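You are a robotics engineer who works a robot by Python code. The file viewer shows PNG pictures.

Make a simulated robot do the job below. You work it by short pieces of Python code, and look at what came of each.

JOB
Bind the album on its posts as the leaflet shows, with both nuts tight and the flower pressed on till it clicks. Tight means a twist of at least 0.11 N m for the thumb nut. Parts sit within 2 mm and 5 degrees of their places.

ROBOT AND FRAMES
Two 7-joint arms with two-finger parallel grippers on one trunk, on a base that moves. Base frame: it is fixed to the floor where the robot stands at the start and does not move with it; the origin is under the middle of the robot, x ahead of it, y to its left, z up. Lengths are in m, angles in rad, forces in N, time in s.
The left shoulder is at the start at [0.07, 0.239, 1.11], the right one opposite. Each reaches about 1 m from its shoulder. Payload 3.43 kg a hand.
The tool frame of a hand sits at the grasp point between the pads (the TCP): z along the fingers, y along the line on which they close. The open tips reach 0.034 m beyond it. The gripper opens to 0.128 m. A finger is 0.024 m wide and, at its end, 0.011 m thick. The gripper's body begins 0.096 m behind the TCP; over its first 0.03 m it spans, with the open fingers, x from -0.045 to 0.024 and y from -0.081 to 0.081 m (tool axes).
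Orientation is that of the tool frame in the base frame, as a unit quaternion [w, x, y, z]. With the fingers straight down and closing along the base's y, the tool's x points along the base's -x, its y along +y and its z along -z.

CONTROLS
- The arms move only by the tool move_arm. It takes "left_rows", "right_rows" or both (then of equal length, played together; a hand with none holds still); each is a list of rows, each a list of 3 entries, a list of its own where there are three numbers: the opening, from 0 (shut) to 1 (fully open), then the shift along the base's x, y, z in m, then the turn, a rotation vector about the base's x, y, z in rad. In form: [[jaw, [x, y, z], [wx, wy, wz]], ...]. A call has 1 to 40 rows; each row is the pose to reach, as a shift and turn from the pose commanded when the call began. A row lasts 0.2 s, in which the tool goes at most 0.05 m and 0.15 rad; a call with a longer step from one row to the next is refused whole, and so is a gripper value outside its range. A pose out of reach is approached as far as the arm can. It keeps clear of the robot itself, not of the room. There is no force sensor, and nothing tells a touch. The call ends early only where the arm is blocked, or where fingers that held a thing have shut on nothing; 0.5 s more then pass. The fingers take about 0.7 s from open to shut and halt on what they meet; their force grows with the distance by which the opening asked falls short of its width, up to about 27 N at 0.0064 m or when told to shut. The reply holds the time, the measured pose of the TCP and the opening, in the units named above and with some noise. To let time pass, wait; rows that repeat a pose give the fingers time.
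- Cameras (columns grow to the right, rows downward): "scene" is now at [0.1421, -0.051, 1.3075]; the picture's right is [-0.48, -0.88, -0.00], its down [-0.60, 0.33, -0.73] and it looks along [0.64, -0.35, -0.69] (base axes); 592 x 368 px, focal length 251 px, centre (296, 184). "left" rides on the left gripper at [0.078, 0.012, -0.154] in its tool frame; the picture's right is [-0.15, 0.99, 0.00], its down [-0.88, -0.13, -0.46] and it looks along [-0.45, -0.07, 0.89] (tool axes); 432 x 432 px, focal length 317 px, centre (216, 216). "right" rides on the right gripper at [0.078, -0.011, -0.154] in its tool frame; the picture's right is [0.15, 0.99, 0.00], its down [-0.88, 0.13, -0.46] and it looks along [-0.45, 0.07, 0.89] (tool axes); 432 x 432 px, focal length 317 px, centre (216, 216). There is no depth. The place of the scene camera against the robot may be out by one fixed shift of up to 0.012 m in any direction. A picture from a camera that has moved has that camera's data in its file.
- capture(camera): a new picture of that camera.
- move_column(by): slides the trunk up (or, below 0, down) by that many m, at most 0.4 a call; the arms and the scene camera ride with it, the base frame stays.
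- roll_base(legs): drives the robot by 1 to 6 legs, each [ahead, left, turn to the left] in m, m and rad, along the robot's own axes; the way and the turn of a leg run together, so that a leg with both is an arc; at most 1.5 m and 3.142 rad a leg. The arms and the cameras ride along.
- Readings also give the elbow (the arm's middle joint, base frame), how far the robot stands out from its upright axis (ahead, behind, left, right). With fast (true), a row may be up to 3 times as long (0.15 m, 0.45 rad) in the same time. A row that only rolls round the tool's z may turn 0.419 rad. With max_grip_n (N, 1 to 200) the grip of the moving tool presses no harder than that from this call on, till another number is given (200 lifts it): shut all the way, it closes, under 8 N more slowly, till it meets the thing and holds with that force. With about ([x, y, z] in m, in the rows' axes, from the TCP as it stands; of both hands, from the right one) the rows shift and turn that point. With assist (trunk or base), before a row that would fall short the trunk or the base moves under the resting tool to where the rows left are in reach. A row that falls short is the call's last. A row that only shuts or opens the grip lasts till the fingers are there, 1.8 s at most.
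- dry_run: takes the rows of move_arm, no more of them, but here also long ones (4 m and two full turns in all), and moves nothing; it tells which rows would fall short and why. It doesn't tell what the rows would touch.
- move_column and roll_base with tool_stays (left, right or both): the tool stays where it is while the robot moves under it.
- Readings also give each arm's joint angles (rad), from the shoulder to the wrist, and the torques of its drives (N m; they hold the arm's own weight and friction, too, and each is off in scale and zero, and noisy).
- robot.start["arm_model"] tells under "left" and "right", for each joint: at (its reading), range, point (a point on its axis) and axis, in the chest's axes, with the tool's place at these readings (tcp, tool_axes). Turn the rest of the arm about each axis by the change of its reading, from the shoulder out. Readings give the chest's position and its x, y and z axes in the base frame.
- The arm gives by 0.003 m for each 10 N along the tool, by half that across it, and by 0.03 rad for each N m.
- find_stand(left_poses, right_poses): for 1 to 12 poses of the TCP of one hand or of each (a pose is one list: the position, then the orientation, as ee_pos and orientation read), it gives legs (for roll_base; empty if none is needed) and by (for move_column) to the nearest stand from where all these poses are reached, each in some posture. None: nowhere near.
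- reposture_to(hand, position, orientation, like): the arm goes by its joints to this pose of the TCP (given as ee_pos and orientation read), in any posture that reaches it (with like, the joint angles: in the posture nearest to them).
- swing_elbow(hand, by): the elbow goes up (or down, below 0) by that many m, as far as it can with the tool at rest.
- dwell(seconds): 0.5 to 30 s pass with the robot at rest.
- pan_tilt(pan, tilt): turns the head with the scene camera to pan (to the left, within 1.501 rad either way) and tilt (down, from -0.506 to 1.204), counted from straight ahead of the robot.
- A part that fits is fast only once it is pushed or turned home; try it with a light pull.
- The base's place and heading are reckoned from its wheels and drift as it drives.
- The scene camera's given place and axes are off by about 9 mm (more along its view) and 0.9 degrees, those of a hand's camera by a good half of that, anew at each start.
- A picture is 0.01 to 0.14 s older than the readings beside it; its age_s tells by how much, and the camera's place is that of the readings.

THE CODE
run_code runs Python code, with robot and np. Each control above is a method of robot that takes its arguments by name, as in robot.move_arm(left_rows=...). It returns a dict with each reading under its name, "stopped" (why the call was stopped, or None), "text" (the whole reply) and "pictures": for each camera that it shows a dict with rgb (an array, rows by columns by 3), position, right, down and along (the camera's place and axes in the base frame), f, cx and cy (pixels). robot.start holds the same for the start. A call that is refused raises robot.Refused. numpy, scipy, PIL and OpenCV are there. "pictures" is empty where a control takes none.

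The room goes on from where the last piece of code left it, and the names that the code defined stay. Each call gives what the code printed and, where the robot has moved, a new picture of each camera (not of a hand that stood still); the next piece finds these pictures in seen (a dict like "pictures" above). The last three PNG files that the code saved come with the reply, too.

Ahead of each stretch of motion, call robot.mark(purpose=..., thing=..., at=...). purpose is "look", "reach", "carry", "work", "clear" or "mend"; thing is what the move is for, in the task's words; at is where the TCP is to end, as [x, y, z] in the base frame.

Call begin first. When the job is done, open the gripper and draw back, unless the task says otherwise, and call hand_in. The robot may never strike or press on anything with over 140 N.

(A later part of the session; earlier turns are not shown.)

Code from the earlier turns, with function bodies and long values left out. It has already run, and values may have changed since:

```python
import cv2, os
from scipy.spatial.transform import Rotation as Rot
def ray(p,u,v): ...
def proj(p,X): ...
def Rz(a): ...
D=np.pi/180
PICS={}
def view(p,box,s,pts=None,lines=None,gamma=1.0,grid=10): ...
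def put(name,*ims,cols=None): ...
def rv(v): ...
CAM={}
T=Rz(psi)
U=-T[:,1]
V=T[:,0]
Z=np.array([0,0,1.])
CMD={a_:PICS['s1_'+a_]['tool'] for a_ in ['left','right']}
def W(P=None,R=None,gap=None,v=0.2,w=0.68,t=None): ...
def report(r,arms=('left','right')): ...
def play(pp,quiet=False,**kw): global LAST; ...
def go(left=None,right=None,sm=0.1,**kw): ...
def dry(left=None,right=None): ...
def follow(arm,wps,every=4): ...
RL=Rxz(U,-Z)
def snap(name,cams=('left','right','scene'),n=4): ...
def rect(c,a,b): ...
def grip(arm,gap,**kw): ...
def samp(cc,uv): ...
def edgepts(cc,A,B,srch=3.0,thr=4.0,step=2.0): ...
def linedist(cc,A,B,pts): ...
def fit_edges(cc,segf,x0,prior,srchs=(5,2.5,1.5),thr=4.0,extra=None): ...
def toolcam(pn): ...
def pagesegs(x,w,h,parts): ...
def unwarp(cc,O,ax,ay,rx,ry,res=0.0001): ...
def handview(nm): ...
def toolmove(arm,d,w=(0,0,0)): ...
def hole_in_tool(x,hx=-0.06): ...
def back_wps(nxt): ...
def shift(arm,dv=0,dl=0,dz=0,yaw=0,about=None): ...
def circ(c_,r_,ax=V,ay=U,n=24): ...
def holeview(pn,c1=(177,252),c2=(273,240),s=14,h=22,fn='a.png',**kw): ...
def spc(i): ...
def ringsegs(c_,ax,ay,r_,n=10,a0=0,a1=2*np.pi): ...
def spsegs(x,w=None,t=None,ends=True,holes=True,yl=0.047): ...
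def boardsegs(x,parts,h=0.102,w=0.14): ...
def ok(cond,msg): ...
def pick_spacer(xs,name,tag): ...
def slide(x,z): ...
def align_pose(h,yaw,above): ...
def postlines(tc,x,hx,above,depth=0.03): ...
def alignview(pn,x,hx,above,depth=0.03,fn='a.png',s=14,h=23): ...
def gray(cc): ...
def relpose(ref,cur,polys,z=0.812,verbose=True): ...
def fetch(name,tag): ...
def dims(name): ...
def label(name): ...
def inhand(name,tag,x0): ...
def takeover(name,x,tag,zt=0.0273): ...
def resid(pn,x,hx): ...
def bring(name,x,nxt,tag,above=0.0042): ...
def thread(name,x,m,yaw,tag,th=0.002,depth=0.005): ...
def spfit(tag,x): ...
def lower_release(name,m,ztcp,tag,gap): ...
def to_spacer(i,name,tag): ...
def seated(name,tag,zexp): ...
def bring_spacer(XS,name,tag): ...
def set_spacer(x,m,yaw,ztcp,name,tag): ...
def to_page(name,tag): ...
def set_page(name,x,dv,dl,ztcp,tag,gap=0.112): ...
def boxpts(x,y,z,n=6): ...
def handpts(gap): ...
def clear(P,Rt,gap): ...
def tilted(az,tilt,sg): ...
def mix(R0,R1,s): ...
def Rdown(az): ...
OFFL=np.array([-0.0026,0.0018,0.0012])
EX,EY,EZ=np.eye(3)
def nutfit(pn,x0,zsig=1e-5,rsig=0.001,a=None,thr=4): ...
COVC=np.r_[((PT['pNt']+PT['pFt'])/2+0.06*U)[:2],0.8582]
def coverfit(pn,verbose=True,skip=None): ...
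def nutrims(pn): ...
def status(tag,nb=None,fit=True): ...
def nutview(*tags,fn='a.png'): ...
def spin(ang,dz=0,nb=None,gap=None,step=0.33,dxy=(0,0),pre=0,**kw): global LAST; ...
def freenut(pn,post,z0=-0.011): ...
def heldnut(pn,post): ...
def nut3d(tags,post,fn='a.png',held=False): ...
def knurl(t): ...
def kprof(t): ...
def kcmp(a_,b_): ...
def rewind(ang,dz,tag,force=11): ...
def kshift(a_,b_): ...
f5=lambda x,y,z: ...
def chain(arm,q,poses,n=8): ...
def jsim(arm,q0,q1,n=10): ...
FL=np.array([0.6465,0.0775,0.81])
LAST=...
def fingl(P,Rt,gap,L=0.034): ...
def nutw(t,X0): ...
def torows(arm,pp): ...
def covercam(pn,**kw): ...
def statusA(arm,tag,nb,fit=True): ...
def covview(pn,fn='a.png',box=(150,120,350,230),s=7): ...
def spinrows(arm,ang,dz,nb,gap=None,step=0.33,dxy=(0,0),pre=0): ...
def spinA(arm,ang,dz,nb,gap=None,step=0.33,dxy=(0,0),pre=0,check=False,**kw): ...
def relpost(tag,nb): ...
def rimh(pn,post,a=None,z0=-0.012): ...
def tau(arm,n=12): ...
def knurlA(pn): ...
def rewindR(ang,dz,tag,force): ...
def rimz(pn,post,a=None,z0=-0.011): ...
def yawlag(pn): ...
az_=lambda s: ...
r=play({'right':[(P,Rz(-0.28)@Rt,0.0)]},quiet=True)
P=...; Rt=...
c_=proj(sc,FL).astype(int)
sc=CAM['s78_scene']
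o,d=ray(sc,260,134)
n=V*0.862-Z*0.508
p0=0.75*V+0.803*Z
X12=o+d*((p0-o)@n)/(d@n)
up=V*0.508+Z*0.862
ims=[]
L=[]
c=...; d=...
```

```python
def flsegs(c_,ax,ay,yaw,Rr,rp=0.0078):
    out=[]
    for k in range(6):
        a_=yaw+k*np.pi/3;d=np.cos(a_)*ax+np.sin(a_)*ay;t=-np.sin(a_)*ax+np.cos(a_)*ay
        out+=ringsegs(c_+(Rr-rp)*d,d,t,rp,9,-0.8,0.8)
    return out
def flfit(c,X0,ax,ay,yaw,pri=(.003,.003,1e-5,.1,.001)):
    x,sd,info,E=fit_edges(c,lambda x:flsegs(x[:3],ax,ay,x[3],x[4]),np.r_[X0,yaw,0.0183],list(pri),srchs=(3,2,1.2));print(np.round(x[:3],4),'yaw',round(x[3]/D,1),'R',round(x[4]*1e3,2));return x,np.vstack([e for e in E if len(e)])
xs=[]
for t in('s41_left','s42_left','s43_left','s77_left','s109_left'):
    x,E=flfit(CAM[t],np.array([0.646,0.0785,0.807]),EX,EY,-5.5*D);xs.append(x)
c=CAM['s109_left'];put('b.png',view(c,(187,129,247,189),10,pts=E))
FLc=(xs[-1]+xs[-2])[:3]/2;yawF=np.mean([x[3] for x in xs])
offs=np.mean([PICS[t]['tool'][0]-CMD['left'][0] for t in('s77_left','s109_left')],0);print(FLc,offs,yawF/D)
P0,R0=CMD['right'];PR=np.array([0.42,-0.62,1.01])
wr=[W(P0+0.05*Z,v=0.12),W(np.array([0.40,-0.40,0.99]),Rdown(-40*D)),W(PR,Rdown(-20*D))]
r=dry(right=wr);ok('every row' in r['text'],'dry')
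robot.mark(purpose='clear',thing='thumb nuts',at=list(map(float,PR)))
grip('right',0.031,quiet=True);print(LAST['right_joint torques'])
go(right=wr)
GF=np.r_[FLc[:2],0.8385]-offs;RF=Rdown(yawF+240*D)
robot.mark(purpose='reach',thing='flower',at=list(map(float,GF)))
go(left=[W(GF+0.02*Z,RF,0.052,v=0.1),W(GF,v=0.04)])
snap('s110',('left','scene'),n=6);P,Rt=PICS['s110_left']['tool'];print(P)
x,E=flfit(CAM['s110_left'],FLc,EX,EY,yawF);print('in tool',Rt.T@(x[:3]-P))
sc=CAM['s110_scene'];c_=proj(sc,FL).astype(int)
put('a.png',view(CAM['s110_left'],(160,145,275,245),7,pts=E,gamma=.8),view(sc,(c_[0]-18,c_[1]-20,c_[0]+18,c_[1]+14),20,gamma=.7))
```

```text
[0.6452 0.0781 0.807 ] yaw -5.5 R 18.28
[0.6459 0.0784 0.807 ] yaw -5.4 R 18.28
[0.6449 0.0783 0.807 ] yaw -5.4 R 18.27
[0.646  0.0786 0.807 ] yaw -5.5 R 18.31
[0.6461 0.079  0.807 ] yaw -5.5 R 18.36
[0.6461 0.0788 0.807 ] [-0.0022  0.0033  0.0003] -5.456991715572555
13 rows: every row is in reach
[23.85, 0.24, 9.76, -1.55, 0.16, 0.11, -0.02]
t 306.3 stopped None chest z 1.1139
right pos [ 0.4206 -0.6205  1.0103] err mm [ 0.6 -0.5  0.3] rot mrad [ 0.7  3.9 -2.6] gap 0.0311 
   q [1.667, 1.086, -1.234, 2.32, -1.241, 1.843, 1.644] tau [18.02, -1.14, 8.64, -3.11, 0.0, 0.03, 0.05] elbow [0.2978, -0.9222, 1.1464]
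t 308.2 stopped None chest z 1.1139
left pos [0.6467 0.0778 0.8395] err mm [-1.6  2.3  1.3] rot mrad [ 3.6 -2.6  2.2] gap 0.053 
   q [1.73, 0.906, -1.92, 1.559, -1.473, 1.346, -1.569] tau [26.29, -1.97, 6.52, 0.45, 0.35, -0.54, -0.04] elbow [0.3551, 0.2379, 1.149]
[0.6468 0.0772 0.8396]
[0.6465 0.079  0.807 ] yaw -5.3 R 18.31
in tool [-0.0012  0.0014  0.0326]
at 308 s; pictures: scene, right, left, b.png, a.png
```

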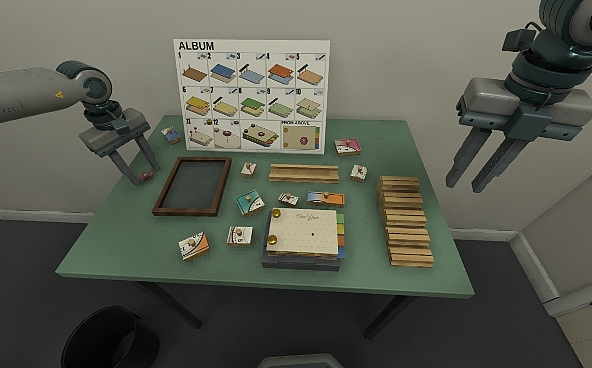

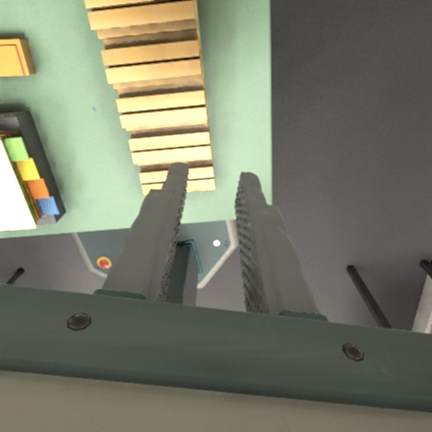

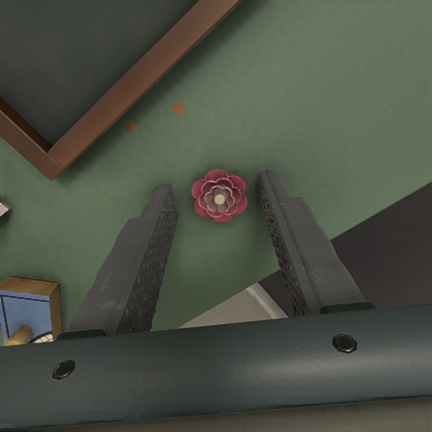

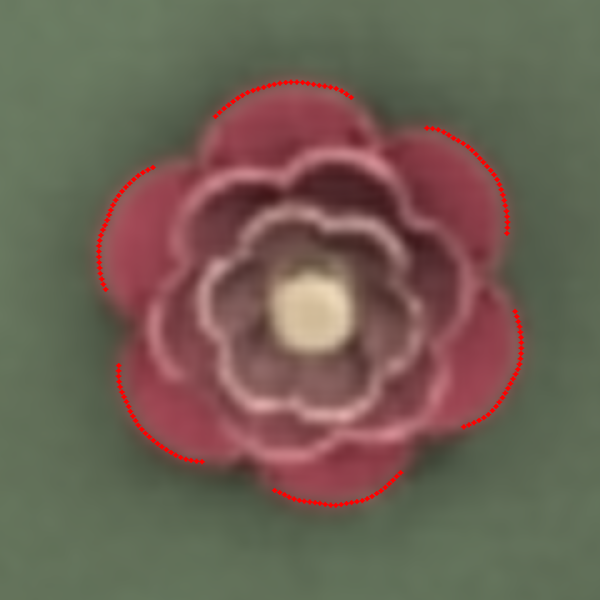

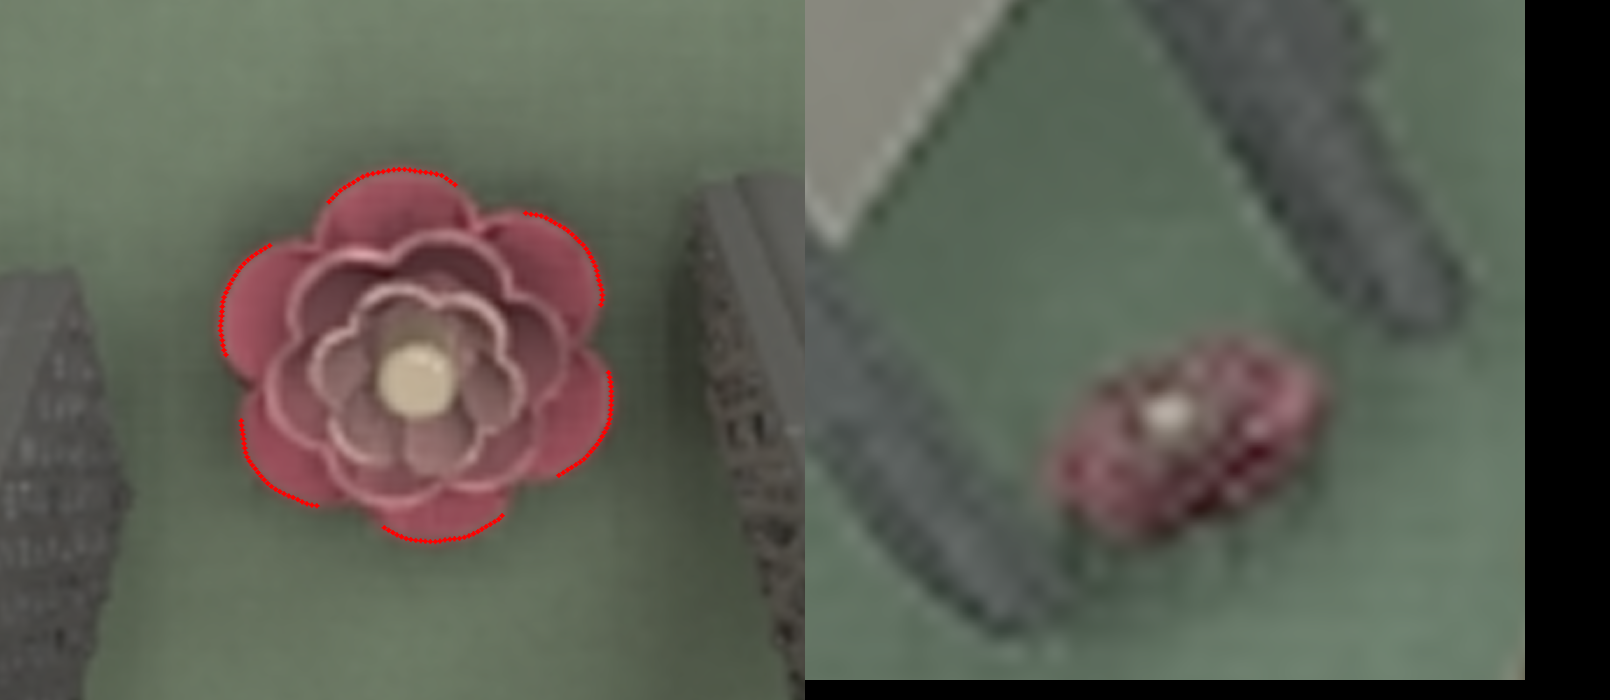

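```python
go(left=[W(*toolmove('left',[-0.001,0.0011,0.002]),gap=0.045,v=0.02)],quiet=True)
snap('s111',('left',),n=4);P,Rt=PICS['s111_left']['tool'];print(P)
x,E=flfit(CAM['s111_left'],FLc,EX,EY,yawF);print('in tool',Rt.T@(x[:3]-P))
grip('left',0.0,max_grip_n=12)
snap('s112',('left','scene'),n=6);P,Rt=PICS['s112_left']['tool'];print(P)
x,E=flfit(CAM['s112_left'],FLc,EX,EY,yawF);print('in tool',Rt.T@(x[:3]-P))
sc=CAM['s112_scene'];c_=proj(sc,FL).astype(int)
put('a.png',view(CAM['s111_left'],(175,155,260,235),7,gamma=.8),view(CAM['s112_left'],(175,155,260,235),7,pts=E,gamma=.8),view(sc,(c_[0]-15,c_[1]-16,c_[0]+15,c_[1]+12),20,gamma=.7))
```

```text
[0.646  0.0788 0.8366]
[0.6457 0.0789 0.807 ] yaw -5.5 R 18.28
in tool [0.0001 0.0003 0.0296]
t 310.4 stopped None chest z 1.1139
left pos [0.6453 0.079  0.8362] err mm [-2.7  2.1 -0. ] rot mrad [ 1.8  0.9 -0.5] gap 0.0327 
   q [1.724, 0.908, -1.92, 1.553, -1.473, 1.344, -1.576] tau [26.39, -0.96, 6.31, 0.09, 0.53, -0.39, -0.06] elbow [0.3525, 0.2423, 1.1487]
[0.6462 0.0793 0.8365]
[0.646  0.0792 0.807 ] yaw -5.1 R 18.2
in tool [0.0002 0.0001 0.0295]
at 310 s; pictures: scene, left, a.png
```

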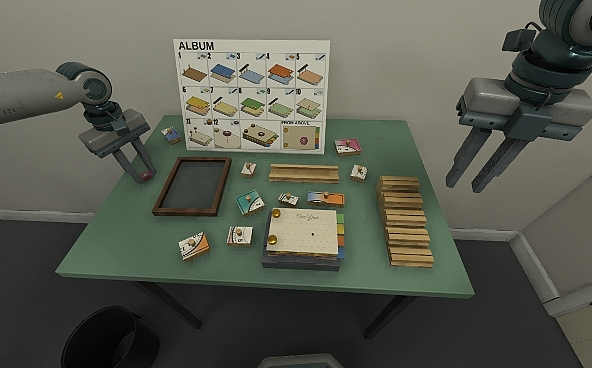

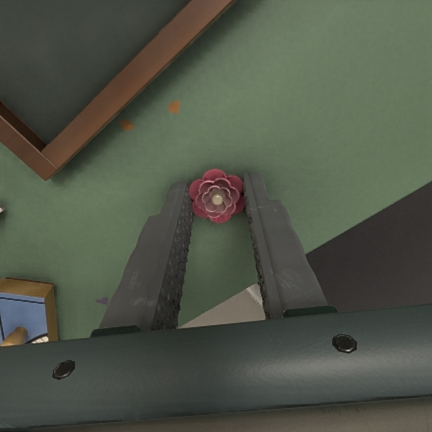

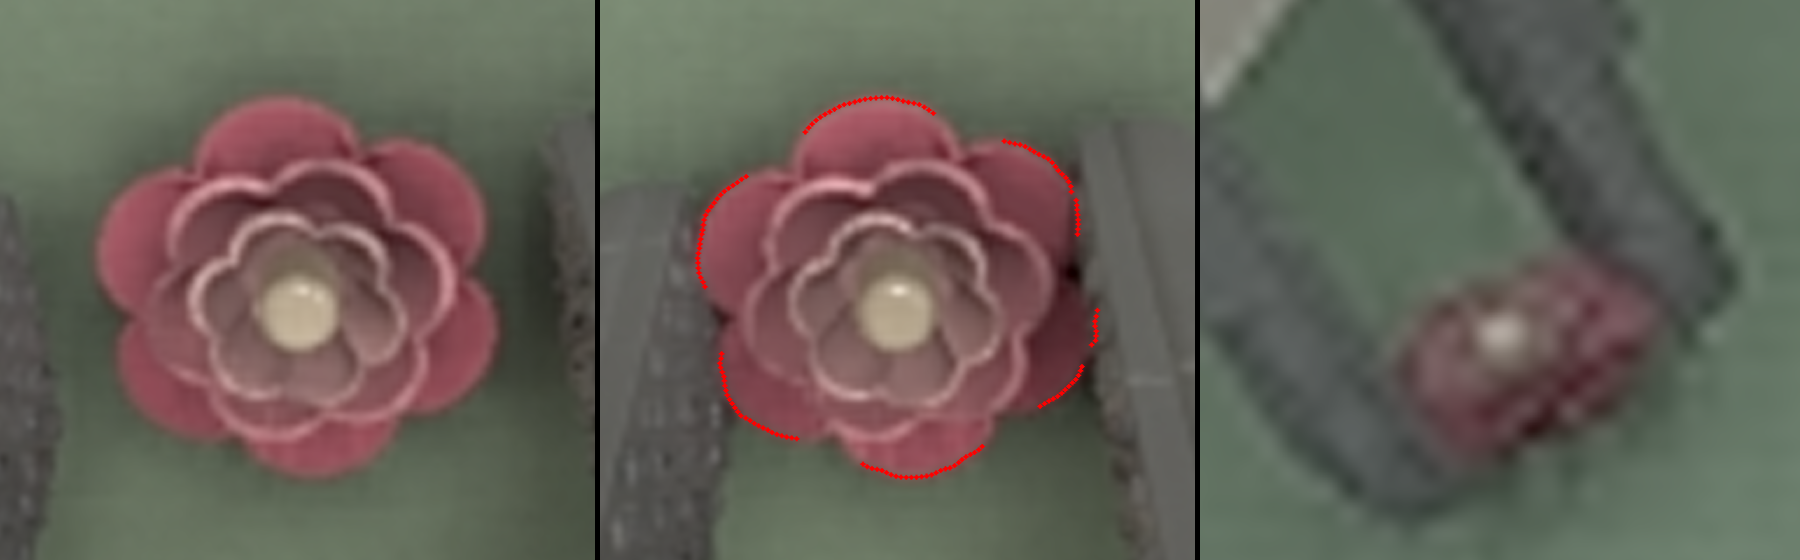

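```python
FB=np.array([0.0002,0.0001,0.0365]);STUD=np.array([0.020,0.012,0])
RLn=Rz(-0.011)@RL;COVn=COVC+T@np.array([-0.0003,0.0005,0.0003]);SW=COVn+RLn@STUD
aU=np.arctan2(RLn[1,0],RLn[0,0]);RS=Rdown(aU);print(aU/D+360,SW)
P0,R0=CMD['left'];PS=SW-RS@FB-OFFL;a0=yawF+240*D;a1=aU+2*np.pi;az_=lambda s:Rdown(a0+(a1-a0)*s)
wl=[W(P0+0.02*Z,v=0.07),W(np.r_[(P0+(PS-P0)*0.08)[:2],0.915],az_(0.1),v=0.17),W(np.r_[(P0+(PS-P0)*0.5)[:2],0.965],az_(0.5)),W(np.r_[(P0+(PS-P0)*0.96)[:2],0.95],az_(1)),W(PS+0.03*Z,v=0.1),W(PS+0.011*Z,v=0.05)]
follow('left',wl,6);r=dry(left=wl);ok('every row' in r['text'],'dry')
robot.mark(purpose='carry',thing='flower',at=list(map(float,PS)))
go(left=wl)
def flt(tag):
    x,E=flfit(toolcam(tag+'_left'),np.array([0.0002,0.0001,0.0295]),EX,EY,0.0);print('   flower in tool mm',np.round(x[:3]*1e3,2));return x
b_=statusA('left','s113',FB,fit=False);flt('s112');flt('s113');snap('s113',('scene',))
ims=[]
for t in('s53','s56','s71','s74','s54'):
    cc=covercam(t+'_left',verbose=False)[0];c_=proj(cc,STUD).astype(int)
    ims.append(view(cc,(c_[0]-10,c_[1]-10,c_[0]+10,c_[1]+10),18,lines=[proj(cc,circ(STUD-h*EZ,0.0022,EX,EY)) for h in(0,0.004)]))
put('b.png',*ims)
cc,C,Rc,pts=covercam('s113_left',verbose=False)
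put('a.png',view(cc,(90,60,340,290),4,pts=pts,lines=[proj(cc,rect(np.zeros(3),.07*EX,.051*EY))]+[proj(cc,circ(STUD-h*EZ,0.0022,EX,EY)) for h in(0,0.004)]))
```

```text
262.9362607768312 [ 0.4051 -0.3605  0.8585]
0 [0.648 0.077 0.838] [ 1.72  0.9  -1.91  1.54 -1.47  1.35 -1.58] 0.0 0.65 [0.36 0.24 1.15]
6 [ 0.587 -0.034  0.936] [ 1.87  0.85 -1.84  1.84 -1.39  1.48 -1.1 ] 0.0 0.53 [0.37 0.22 1.2 ]
12 [ 0.477 -0.235  0.958] [ 1.93  0.49 -1.78  2.11 -1.31  1.39 -0.27] 0.0 0.4 [0.44 0.1  1.25]
18 [ 0.408 -0.362  0.914] [ 1.89  0.15 -1.79  2.11 -1.37  1.27  0.2 ] 0.0 0.4 [ 0.48 -0.05  1.24]
20 [ 0.408 -0.362  0.905] [ 1.87  0.15 -1.8   2.11 -1.39  1.27  0.21] 0.0 0.4 [ 0.48 -0.05  1.24]
21 rows: every row is in reach
t 314.9 stopped None chest z 1.1139
left pos [ 0.4039 -0.3599  0.9069] err mm [-3.9  2.2  2.1] rot mrad [ 2.8 -0.2  1.6] gap 0.0327 
   q [1.93, 0.136, -1.838, 2.129, -1.37, 1.21, 0.211] tau [25.1, 1.62, 4.66, -0.61, 0.33, -0.66, -0.03] elbow [0.4725, -0.0512, 1.259]
cover s113_left dots 17 err 0.06 dx [-1.2  0.2 -0.9 -0.1  0.2  7. ] sd [0.04 0.05 0.17 2.24 2.68 0.89]
grip point in cover frame [ 20.56  12.43 -11.12] minus cmd [-0.3   2.69 -1.02] tilt [-2.8 -0.3] yaw vs cmd 10.0 gap 0.0327 tau [25.1, 1.62, 4.66, -0.61, 0.33, -0.66, -0.03]
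[0.0002 0.0001 0.0295] yaw -0.4 R 18.2
   flower in tool mm [ 0.17  0.08 29.5 ]
[ 0.0002 -0.      0.0295] yaw -0.0 R 18.03
   flower in tool mm [ 0.22 -0.01 29.5 ]
at 315 s; pictures: scene, left, b.png, a.png
```

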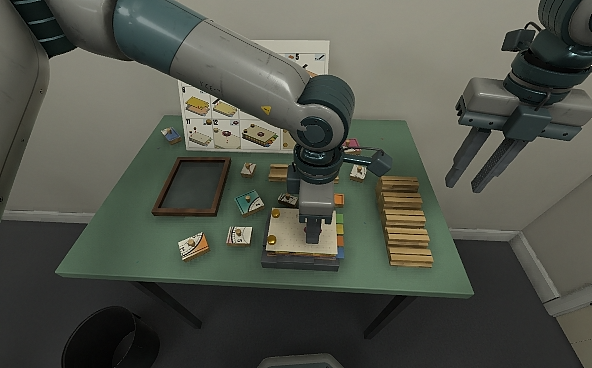

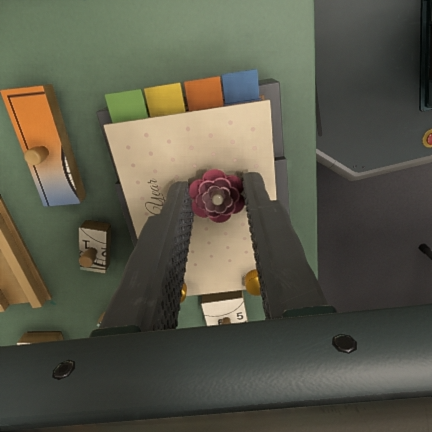

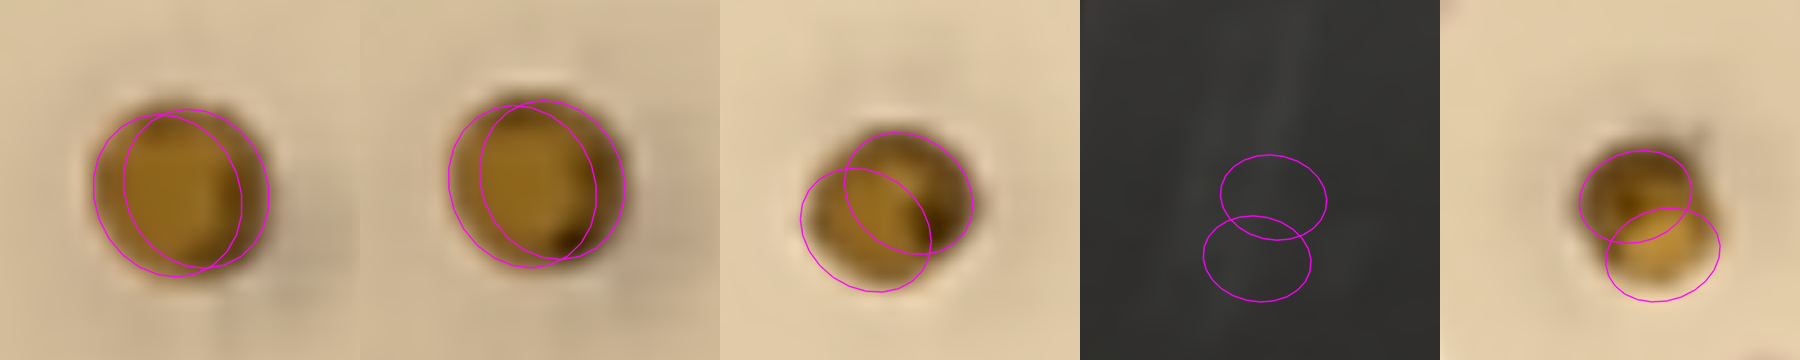

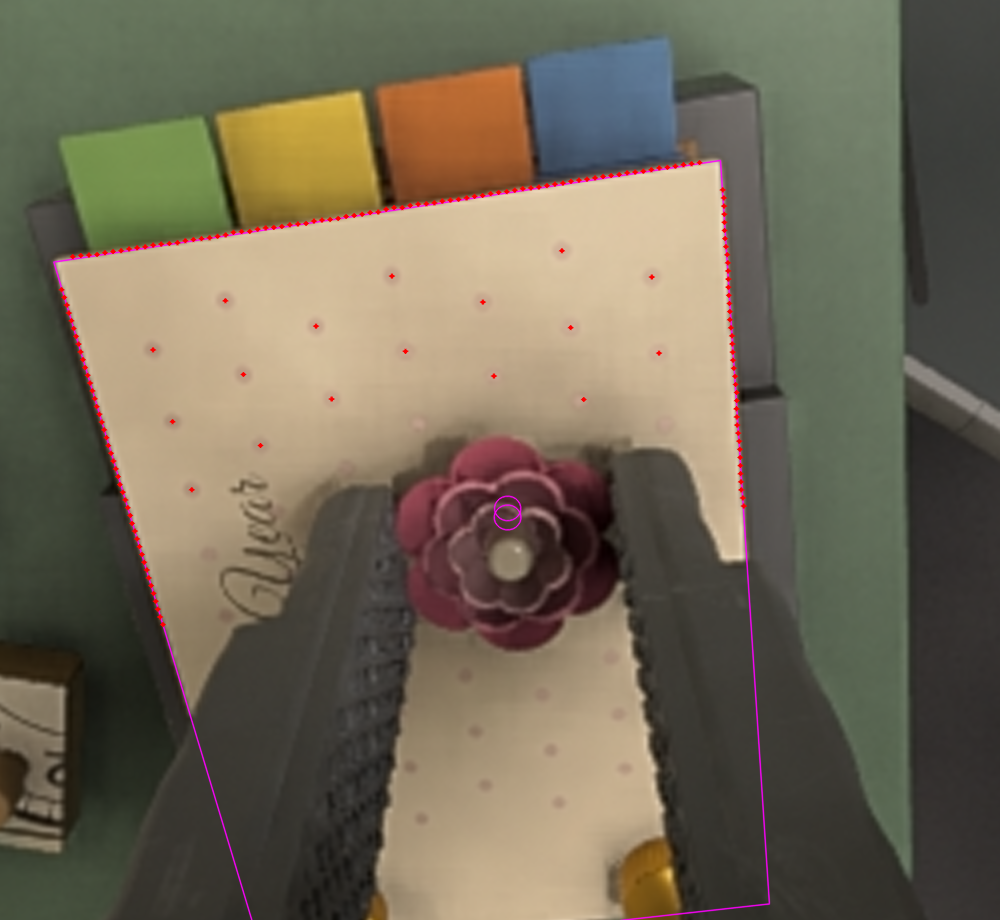

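```python
go(left=[W(*shift('left',0.0004,0.0005,-0.0066),v=0.02)])
b_=statusA('left','s114',FB,fit=False);flt('s114')
```

```text
t 316.7 stopped None chest z 1.1139
left pos [ 0.4059 -0.3595  0.8997] err mm [-2.3  2.2  1.5] rot mrad [1.5 1.3 1.6] gap 0.0327 
   q [1.918, 0.136, -1.85, 2.131, -1.388, 1.204, 0.215] tau [25.14, 3.4, 5.71, -0.38, 0.35, -0.45, -0.11] elbow [0.4754, -0.0518, 1.2493]
cover s114_left dots 17 err 0.05 dx [-0.8  0.1 -0.5 -1.3 -0.4  7.4] sd [0.04 0.04 0.16 2.19 2.63 0.83]
grip point in cover frame [19.39 11.42 -3.71] minus cmd [-0.98  2.09 -0.21] tilt [-1.8  0.2] yaw vs cmd 10.4 gap 0.0327 tau [25.14, 3.4, 5.71, -0.38, 0.35, -0.45, -0.11]
[ 0.0002 -0.      0.0295] yaw 0.1 R 18.03
   flower in tool mm [ 0.19 -0.02 29.5 ]
at 317 s; pictures: scene, left
```

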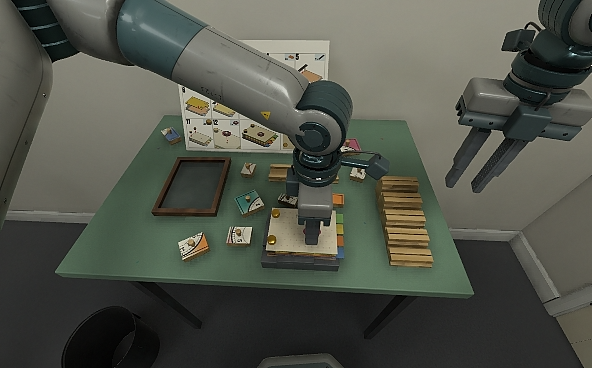

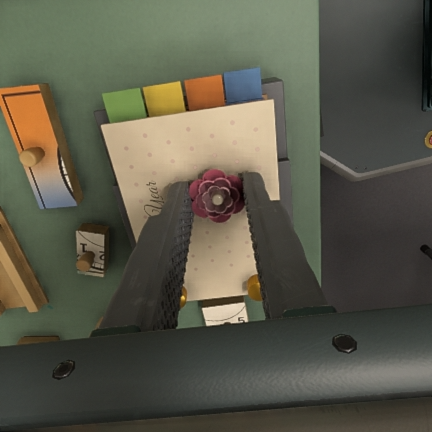

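```python
robot.mark(purpose='work',thing='flower',at=list(map(float,PS)))
go(left=[W(*shift('left',-0.0003,-0.0004,-0.001),v=0.008),W(*shift('left',-0.0003,-0.0004,-0.0042),v=0.008)],max_grip_n=200)
b_=statusA('left','s115',FB,fit=False);flt('s115')
def flv(*tags): put('a.png',*[view(CAM[t+'_left'],(170,150,265,235),6,gamma=.7) for t in tags],cols=min(3,len(tags)))
flv('s113','s114','s115')
```

```text
t 317.8 stopped None chest z 1.1139
left pos [ 0.405  -0.3607  0.8959] err mm [-2.9  1.3  1.9] rot mrad [1.5 1.3 1.6] gap 0.0323 
   q [1.913, 0.134, -1.854, 2.129, -1.393, 1.203, 0.216] tau [25.17, 3.12, 5.08, 0.24, 0.15, -0.44, 0.05] elbow [0.4748, -0.0515, 1.2499]
cover s115_left dots 17 err 0.08 dx [ 0.   0.3 -0.5 -1.2  0.3  6.9] sd [0.04 0.05 0.16 2.18 2.64 0.87]
grip point in cover frame [19.84 11.66 -0.9 ] minus cmd [-0.92  2.03 -1.6 ] tilt [-1.7  0.9] yaw vs cmd 10.4 gap 0.0323 tau [25.17, 3.12, 5.08, 0.24, 0.15, -0.44, 0.05]
[ 0.0002 -0.      0.0295] yaw -0.1 R 18.01
   flower in tool mm [ 0.2  -0.02 29.5 ]
at 318 s; pictures: scene, a.png
```

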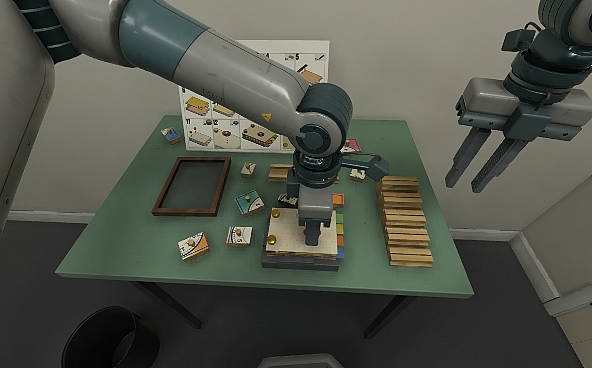

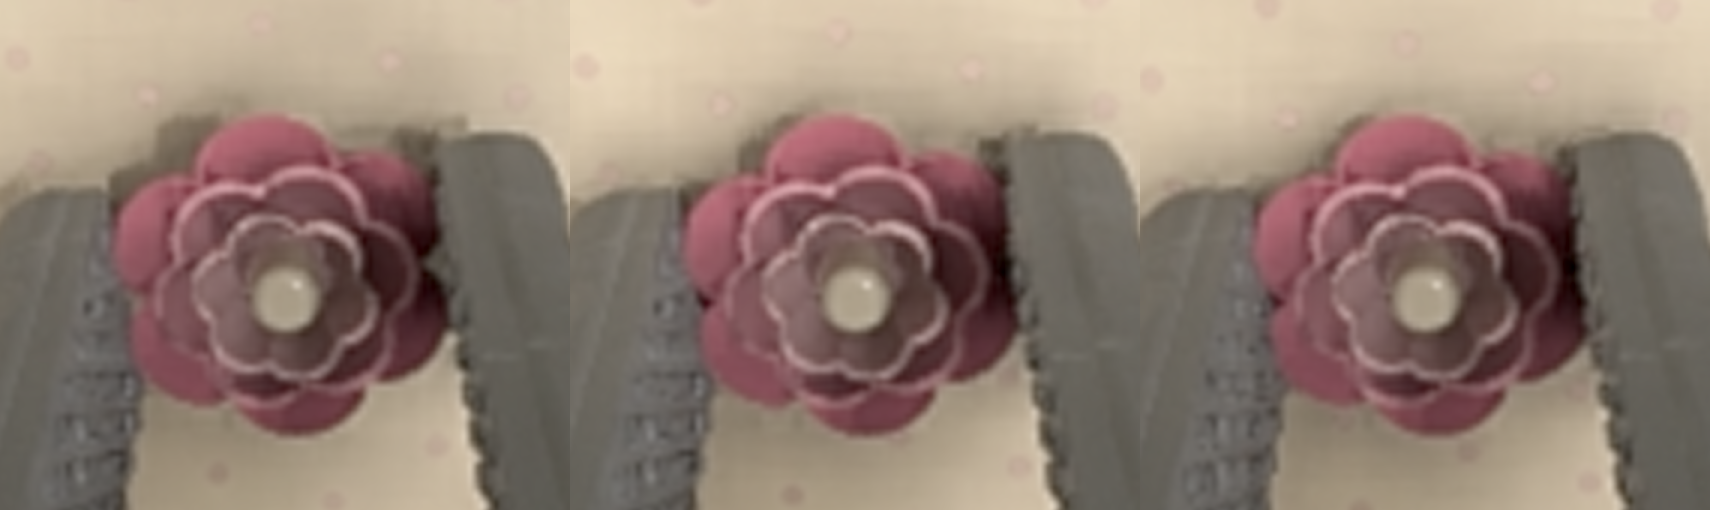

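```python
PH=CMD['left'][0].copy()
try: go(left=[W(PH-0.0065*Z,v=0.012)])
except RuntimeError as e: print(e)
b_=statusA('left','s116',FB,fit=False);flt('s116');snap('s116',('scene',))
flv('s114','s115','s116')
```

```text
t 318.9 stopped None chest z 1.1146
left pos [ 0.4048 -0.3607  0.8955] err mm [-3.1  1.3  8. ] rot mrad [ 2.8 -0.2  4.4] gap 0.0323 
   q [1.911, 0.134, -1.854, 2.128, -1.396, 1.203, 0.218] tau [19.03, 0.05, 0.83, 0.76, 0.05, -0.77, 0.05] elbow [0.4794, -0.0516, 1.2482]
cover s116_left dots 17 err 0.09 dx [-0.8  0.5 -0.9 -1.4  0.3  5.8] sd [0.04 0.04 0.16 2.17 2.62 0.85]
grip point in cover frame [19.82 11.91 -0.45] minus cmd [-0.94  2.27 -7.65] tilt [-2.8 -1.3] yaw vs cmd 10.2 gap 0.0323 tau [19.03, 0.05, 0.83, 0.76, 0.05, -0.77, 0.05]
[ 0.0002 -0.      0.0295] yaw 0.2 R 17.99
   flower in tool mm [ 0.16 -0.05 29.5 ]
at 319 s; pictures: scene, a.png
```

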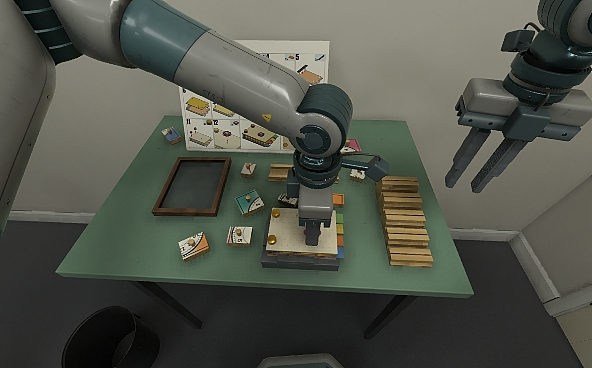

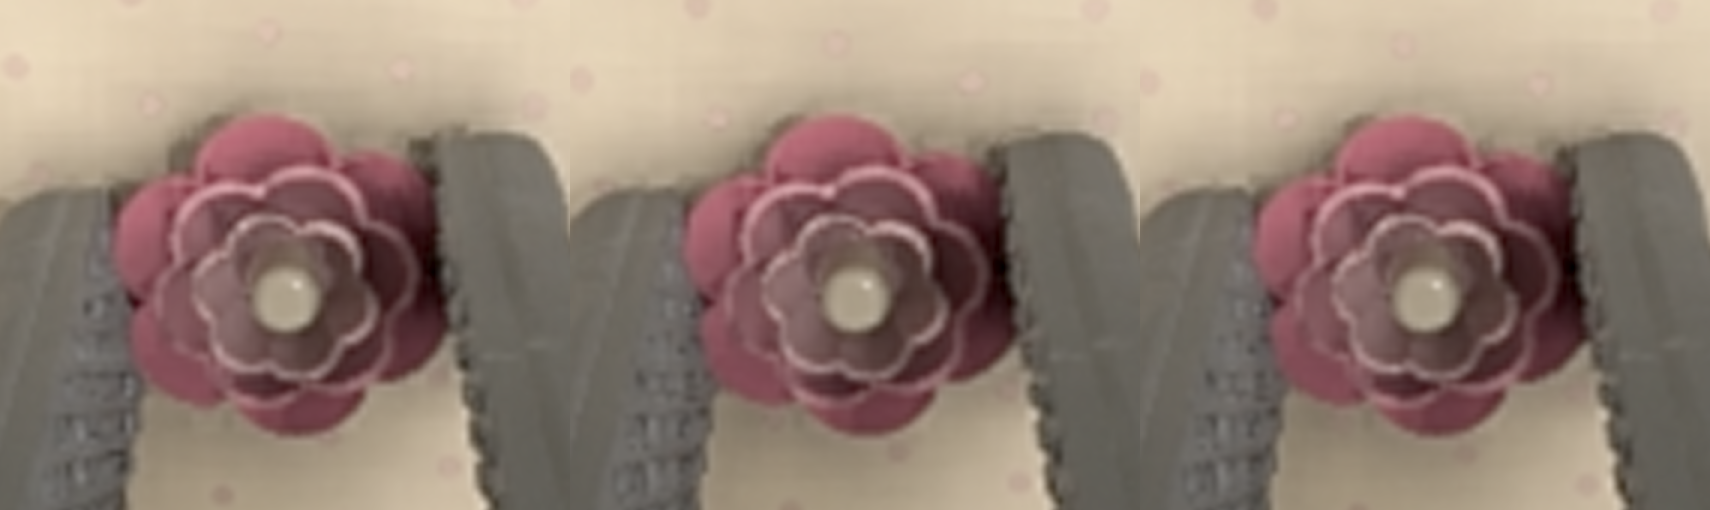

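```python
go(left=[W(PH+0.001*Z,v=0.02)],max_grip_n=3)
b_=statusA('left','s117',FB,fit=False);flt('s117')
go(left=[W(PH+0.0045*Z,v=0.008)])
b_=statusA('left','s118',FB,fit=False);flt('s118');snap('s118',('scene',))
def flc(tag):
    cc=covercam(tag+'_left',verbose=False)[0];print(tag,end=' ');return flfit(cc,STUD-0.0078*EZ,EX,EY,0.0,pri=(1e-5,.002,.004,.1,.001))[0]
for t in('s114','s115','s116','s117','s118'): flc(t)
flv('s116','s117','s118')
put('b.png',*[view(CAM[t+'_scene'],(255,200,355,275),8) for t in('s116','s118')])
```

```text
t 320.0 stopped None chest z 1.1139
left pos [ 0.405  -0.3604  0.8955] err mm [-2.9  1.6  0.5] rot mrad [1.5 1.3 4.4] gap 0.0336 
   q [1.911, 0.134, -1.852, 2.129, -1.395, 1.204, 0.218] tau [26.35, 2.94, 6.21, -0.18, 0.43, -0.56, -0.02] elbow [0.4794, -0.0516, 1.2482]
cover s117_left dots 17 err 0.16 dx [-0.7  0.3 -2.9 -2.8  7.6  1.1] sd [0.04 0.05 0.21 2.25 3.86 0.98]
grip point in cover frame [19.77 11.9   2.46] minus cmd [-0.99  2.27  2.76] tilt [-9.9 -1.2] yaw vs cmd 4.9 gap 0.0336 tau [26.35, 2.94, 6.21, -0.18, 0.43, -0.56, -0.02]
[-0.001  -0.0001  0.0295] yaw -0.3 R 18.19
   flower in tool mm [-1.   -0.14 29.5 ]
t 321.1 stopped None chest z 1.1139
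left pos [ 0.4049 -0.3602  0.8983] err mm [-3.   1.8 -0.2] rot mrad [1.5 1.3 4.4] gap 0.0336 
   q [1.916, 0.138, -1.847, 2.131, -1.388, 1.208, 0.215] tau [25.96, 2.79, 6.42, -0.65, 0.53, -0.51, -0.03] elbow [0.4762, -0.0487, 1.2508]
cover s118_left dots 17 err 0.1 dx [-1.1  0.4 -4.7 -1.6 49.1 -3. ] sd [0.04 0.05 0.26 2.13 5.32 0.89]
grip point in cover frame [19.57 11.92  1.8 ] minus cmd [-1.2   2.29  5.6 ] tilt [-51.6   0.3] yaw vs cmd 1.3 gap 0.0336 tau [25.96, 2.79, 6.42, -0.65, 0.53, -0.51, -0.03]
[-0.0008 -0.0001  0.0295] yaw -0.8 R 18.05
   flower in tool mm [-0.85 -0.09 29.5 ]
s114 [ 0.02    0.0114 -0.0121] yaw 0.1 R 17.89
s115 [ 0.02    0.0116 -0.0082] yaw -0.1 R 17.99
s116 [ 0.02    0.0118 -0.0079] yaw 0.2 R 17.96
s117 [ 0.02    0.0119 -0.0077] yaw 0.0 R 17.9
s118 [ 0.02    0.0119 -0.0078] yaw -0.1 R 17.96
at 321 s; pictures: scene, left, a.png, b.png
```

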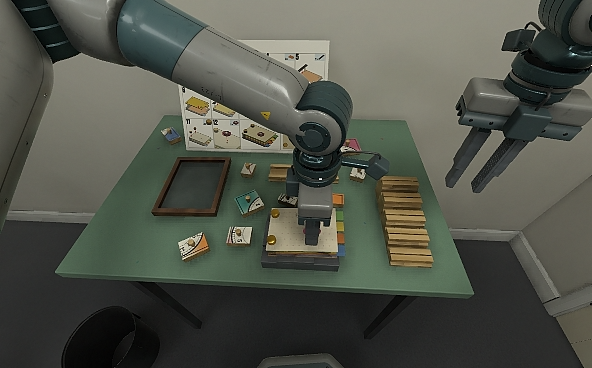

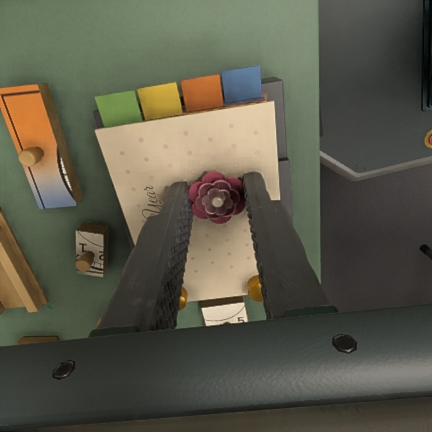

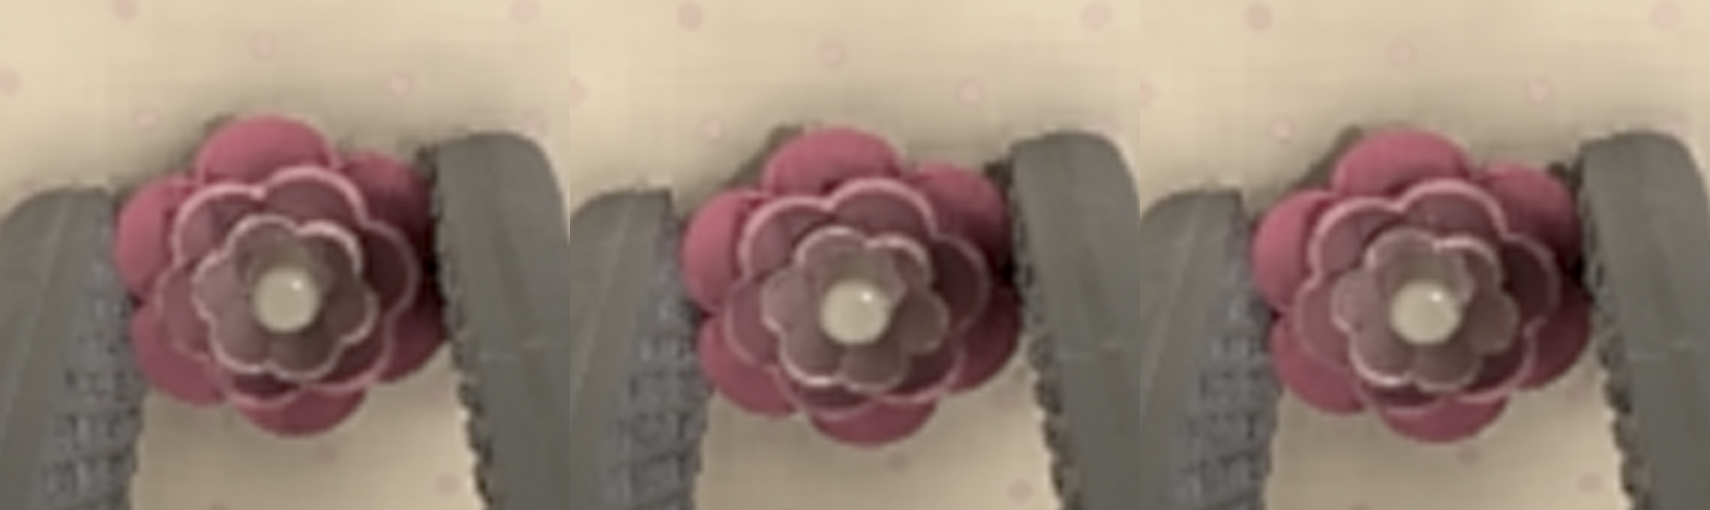

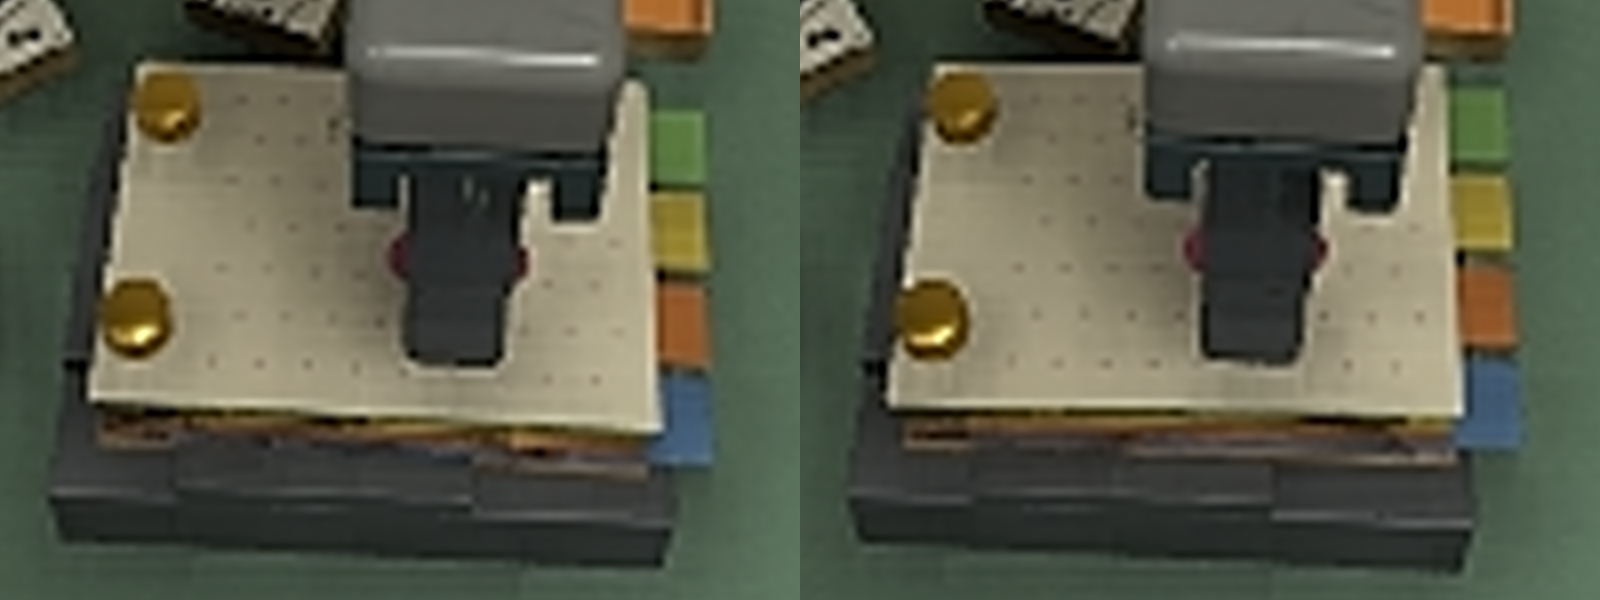

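```python
go(left=[W(PH-0.0008*Z,v=0.008)])
b_=statusA('left','s119',FB,fit=False);flc('s119')
C,Rc,pts=coverfit('s119_left',False);P,Rt=PICS['s119_left']['tool'];rot=Rot.from_matrix(Rt@Rc@RL.T).as_rotvec();print('cover shift',(P+Rt@C-COVC)@T*1e3,'rot',rot*1e3)
```

```text
t 322.5 stopped None chest z 1.1139
left pos [ 0.4057 -0.361   0.8954] err mm [-2.2  1.   2.2] rot mrad [3.  2.6 1.6] gap 0.0332 
   q [1.909, 0.134, -1.852, 2.129, -1.396, 1.204, 0.218] tau [25.41, 1.81, 5.24, -0.25, 0.3, -0.54, -0.01] elbow [0.4778, -0.0486, 1.2492]
cover s119_left dots 17 err 0.1 dx [-0.4 -0.2 -2.7 -1.1  2.9 -2.2] sd [0.04 0.05 0.16 2.16 2.75 0.88]
grip point in cover frame [19.98 11.96  1.71] minus cmd [-0.78  2.33  0.21] tilt [-5.9  2. ] yaw vs cmd 1.1 gap 0.0332 tau [25.41, 1.81, 5.24, -0.25, 0.3, -0.54, -0.01]
s119 [ 0.02    0.0119 -0.0079] yaw 0.4 R 17.95
cover shift [0.1825 0.3717 2.6564] rot [-2.713   1.3952  2.2267]
at 323 s; pictures: scene, left
```

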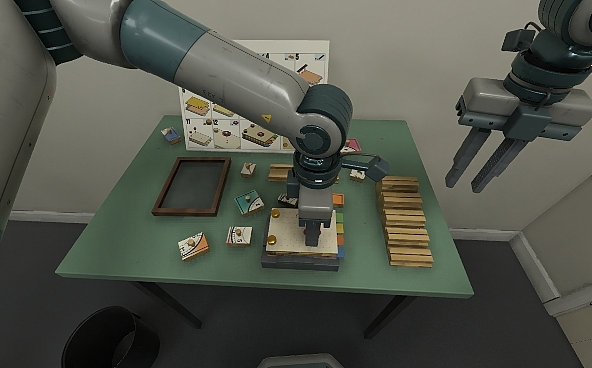

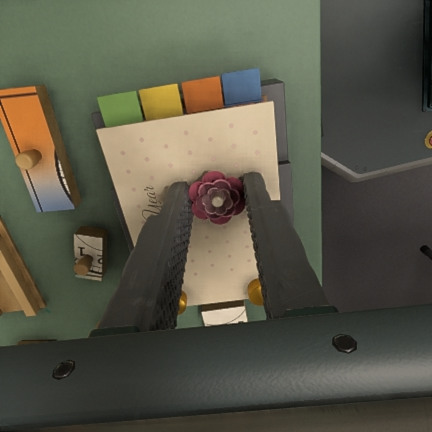

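```python
snap('s119',('scene',),n=8)
def track(A,B,pts,w=9):
    g=lambda p:cv2.resize(np.log(np.clip(p['f32'].mean(2),2,None)).astype(np.float32),None,fx=4,fy=4,interpolation=cv2.INTER_CUBIC)
    a_,b_=g(A),g(B);out=[]
    for u,v in pts:
        u,v=int(u*4),int(v*4);W_=w*4;S=24
        t=a_[v-W_:v+W_,u-W_:u+W_];m=cv2.matchTemplate(b_[v-W_-S:v+W_+S,u-W_-S:u+W_+S],t,cv2.TM_CCOEFF_NORMED);j,i=np.unravel_index(m.argmax(),m.shape)
        i=min(max(i,1),2*S-1);j=min(max(j,1),2*S-1)
        di=(m[j,i-1]-m[j,i+1])/2/(m[j,i-1]-2*m[j,i]+m[j,i+1]);dj=(m[j-1,i]-m[j+1,i])/2/(m[j-1,i]-2*m[j,i]+m[j+1,i])
        out.append(((i+di-S)/4,(j+dj-S)/4,m.max()))
    return np.array(out)
pts=[(272,240),(276,214),(267,251),(337,253),(340,252),(340,217),(262,265),(338,269),(236,234),(248,199),(392,262),(193,243)]
names='nearnut farnut covNL covNR bluetab greentab cradleL cradleR puz5 puz2 rack puzO'.split()
for t in('s116','s118','s119'):
    o=track(CAM['s113_scene'],CAM[t+'_scene'],pts,5);ref=o[6:,:2].mean(0);print(t,{n:tuple(np.round(x[:2]-ref,2).tolist()) for n,x in zip(names,o)})
ptl=[(30,158),(86,262),(277,85),(46,92),(70,205),(225,310)]
for t in('s114','s116','s117','s118','s119'): print(t,np.round(track(CAM['s115_left'],CAM[t+'_left'],ptl,8)[:,:2],2).tolist(),PICS[t+'_left']['tool'][0])
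put('a.png',*[view(CAM[t+'_scene'],(255,200,355,275),8,gamma=.7) for t in('s110','s116','s118','s119')],cols=2)
put('b.png',*[view(CAM[t+'_left'],(80,55,300,185),4,gamma=.7) for t in('s115','s116','s117','s119')],cols=2)
```

```text
s116 {'nearnut': (0.07, -0.05), 'farnut': (0.0, 0.01), 'covNL': (-0.07, -0.06), 'covNR': (-0.0, -0.08), 'bluetab': (-0.01, -0.19), 'greentab': (-0.07, -0.02), 'cradleL': (0.09, -0.11), 'cradleR': (-0.08, -0.07), 'puz5': (-0.0, 0.14), 'puz2': (-0.03, 0.09), 'rack': (-0.11, 0.03), 'puzO': (0.13, -0.08)}
s118 {'nearnut': (-0.13, 0.05), 'farnut': (-0.56, 0.02), 'covNL': (-0.01, 0.06), 'covNR': (0.29, -1.99), 'bluetab': (0.29, -2.2), 'greentab': (-0.05, -2.77), 'cradleL': (0.02, 0.0), 'cradleR': (-0.01, 0.01), 'puz5': (0.0, -0.01), 'puz2': (0.01, -0.0), 'rack': (-0.01, 0.01), 'puzO': (-0.01, -0.01)}
s119 {'nearnut': (0.08, 0.09), 'farnut': (-0.12, 0.06), 'covNL': (0.01, 0.08), 'covNR': (0.26, -0.86), 'bluetab': (0.23, -0.77), 'greentab': (-0.04, -0.9), 'cradleL': (0.0, 0.02), 'cradleR': (-0.0, -0.01), 'puz5': (0.01, -0.01), 'puz2': (0.01, -0.0), 'rack': (0.0, 0.02), 'puzO': (-0.02, -0.02)}
s114 [[2.15, -1.82], [1.29, -2.35], [-0.41, -1.07], [3.75, 3.1], [1.61, -2.11], [-2.76, -2.0]] [ 0.4062 -0.3596  0.899 ]
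s116 [[-0.34, 0.03], [-0.33, 0.08], [0.04, 0.14], [-0.25, 0.28], [-0.36, 0.11], [-4.71, 0.99]] [ 0.4052 -0.36    0.8961]
s117 [[-0.75, -0.24], [-0.46, -0.04], [0.03, -0.33], [0.01, 1.17], [-0.41, -0.08], [0.45, -0.01]] [ 0.4055 -0.3602  0.8953]
s118 [[1.4, -2.06], [0.89, -2.32], [-0.76, -1.38], [3.06, 2.94], [1.0, -2.22], [-3.65, -1.98]] [ 0.4056 -0.3597  0.8986]
s119 [[-1.22, 0.98], [-0.69, 1.24], [0.5, 0.51], [-1.04, 0.83], [-0.84, 1.1], [2.67, 0.98]] [ 0.406  -0.3608  0.8957]
at 323 s; pictures: a.png, b.png
```

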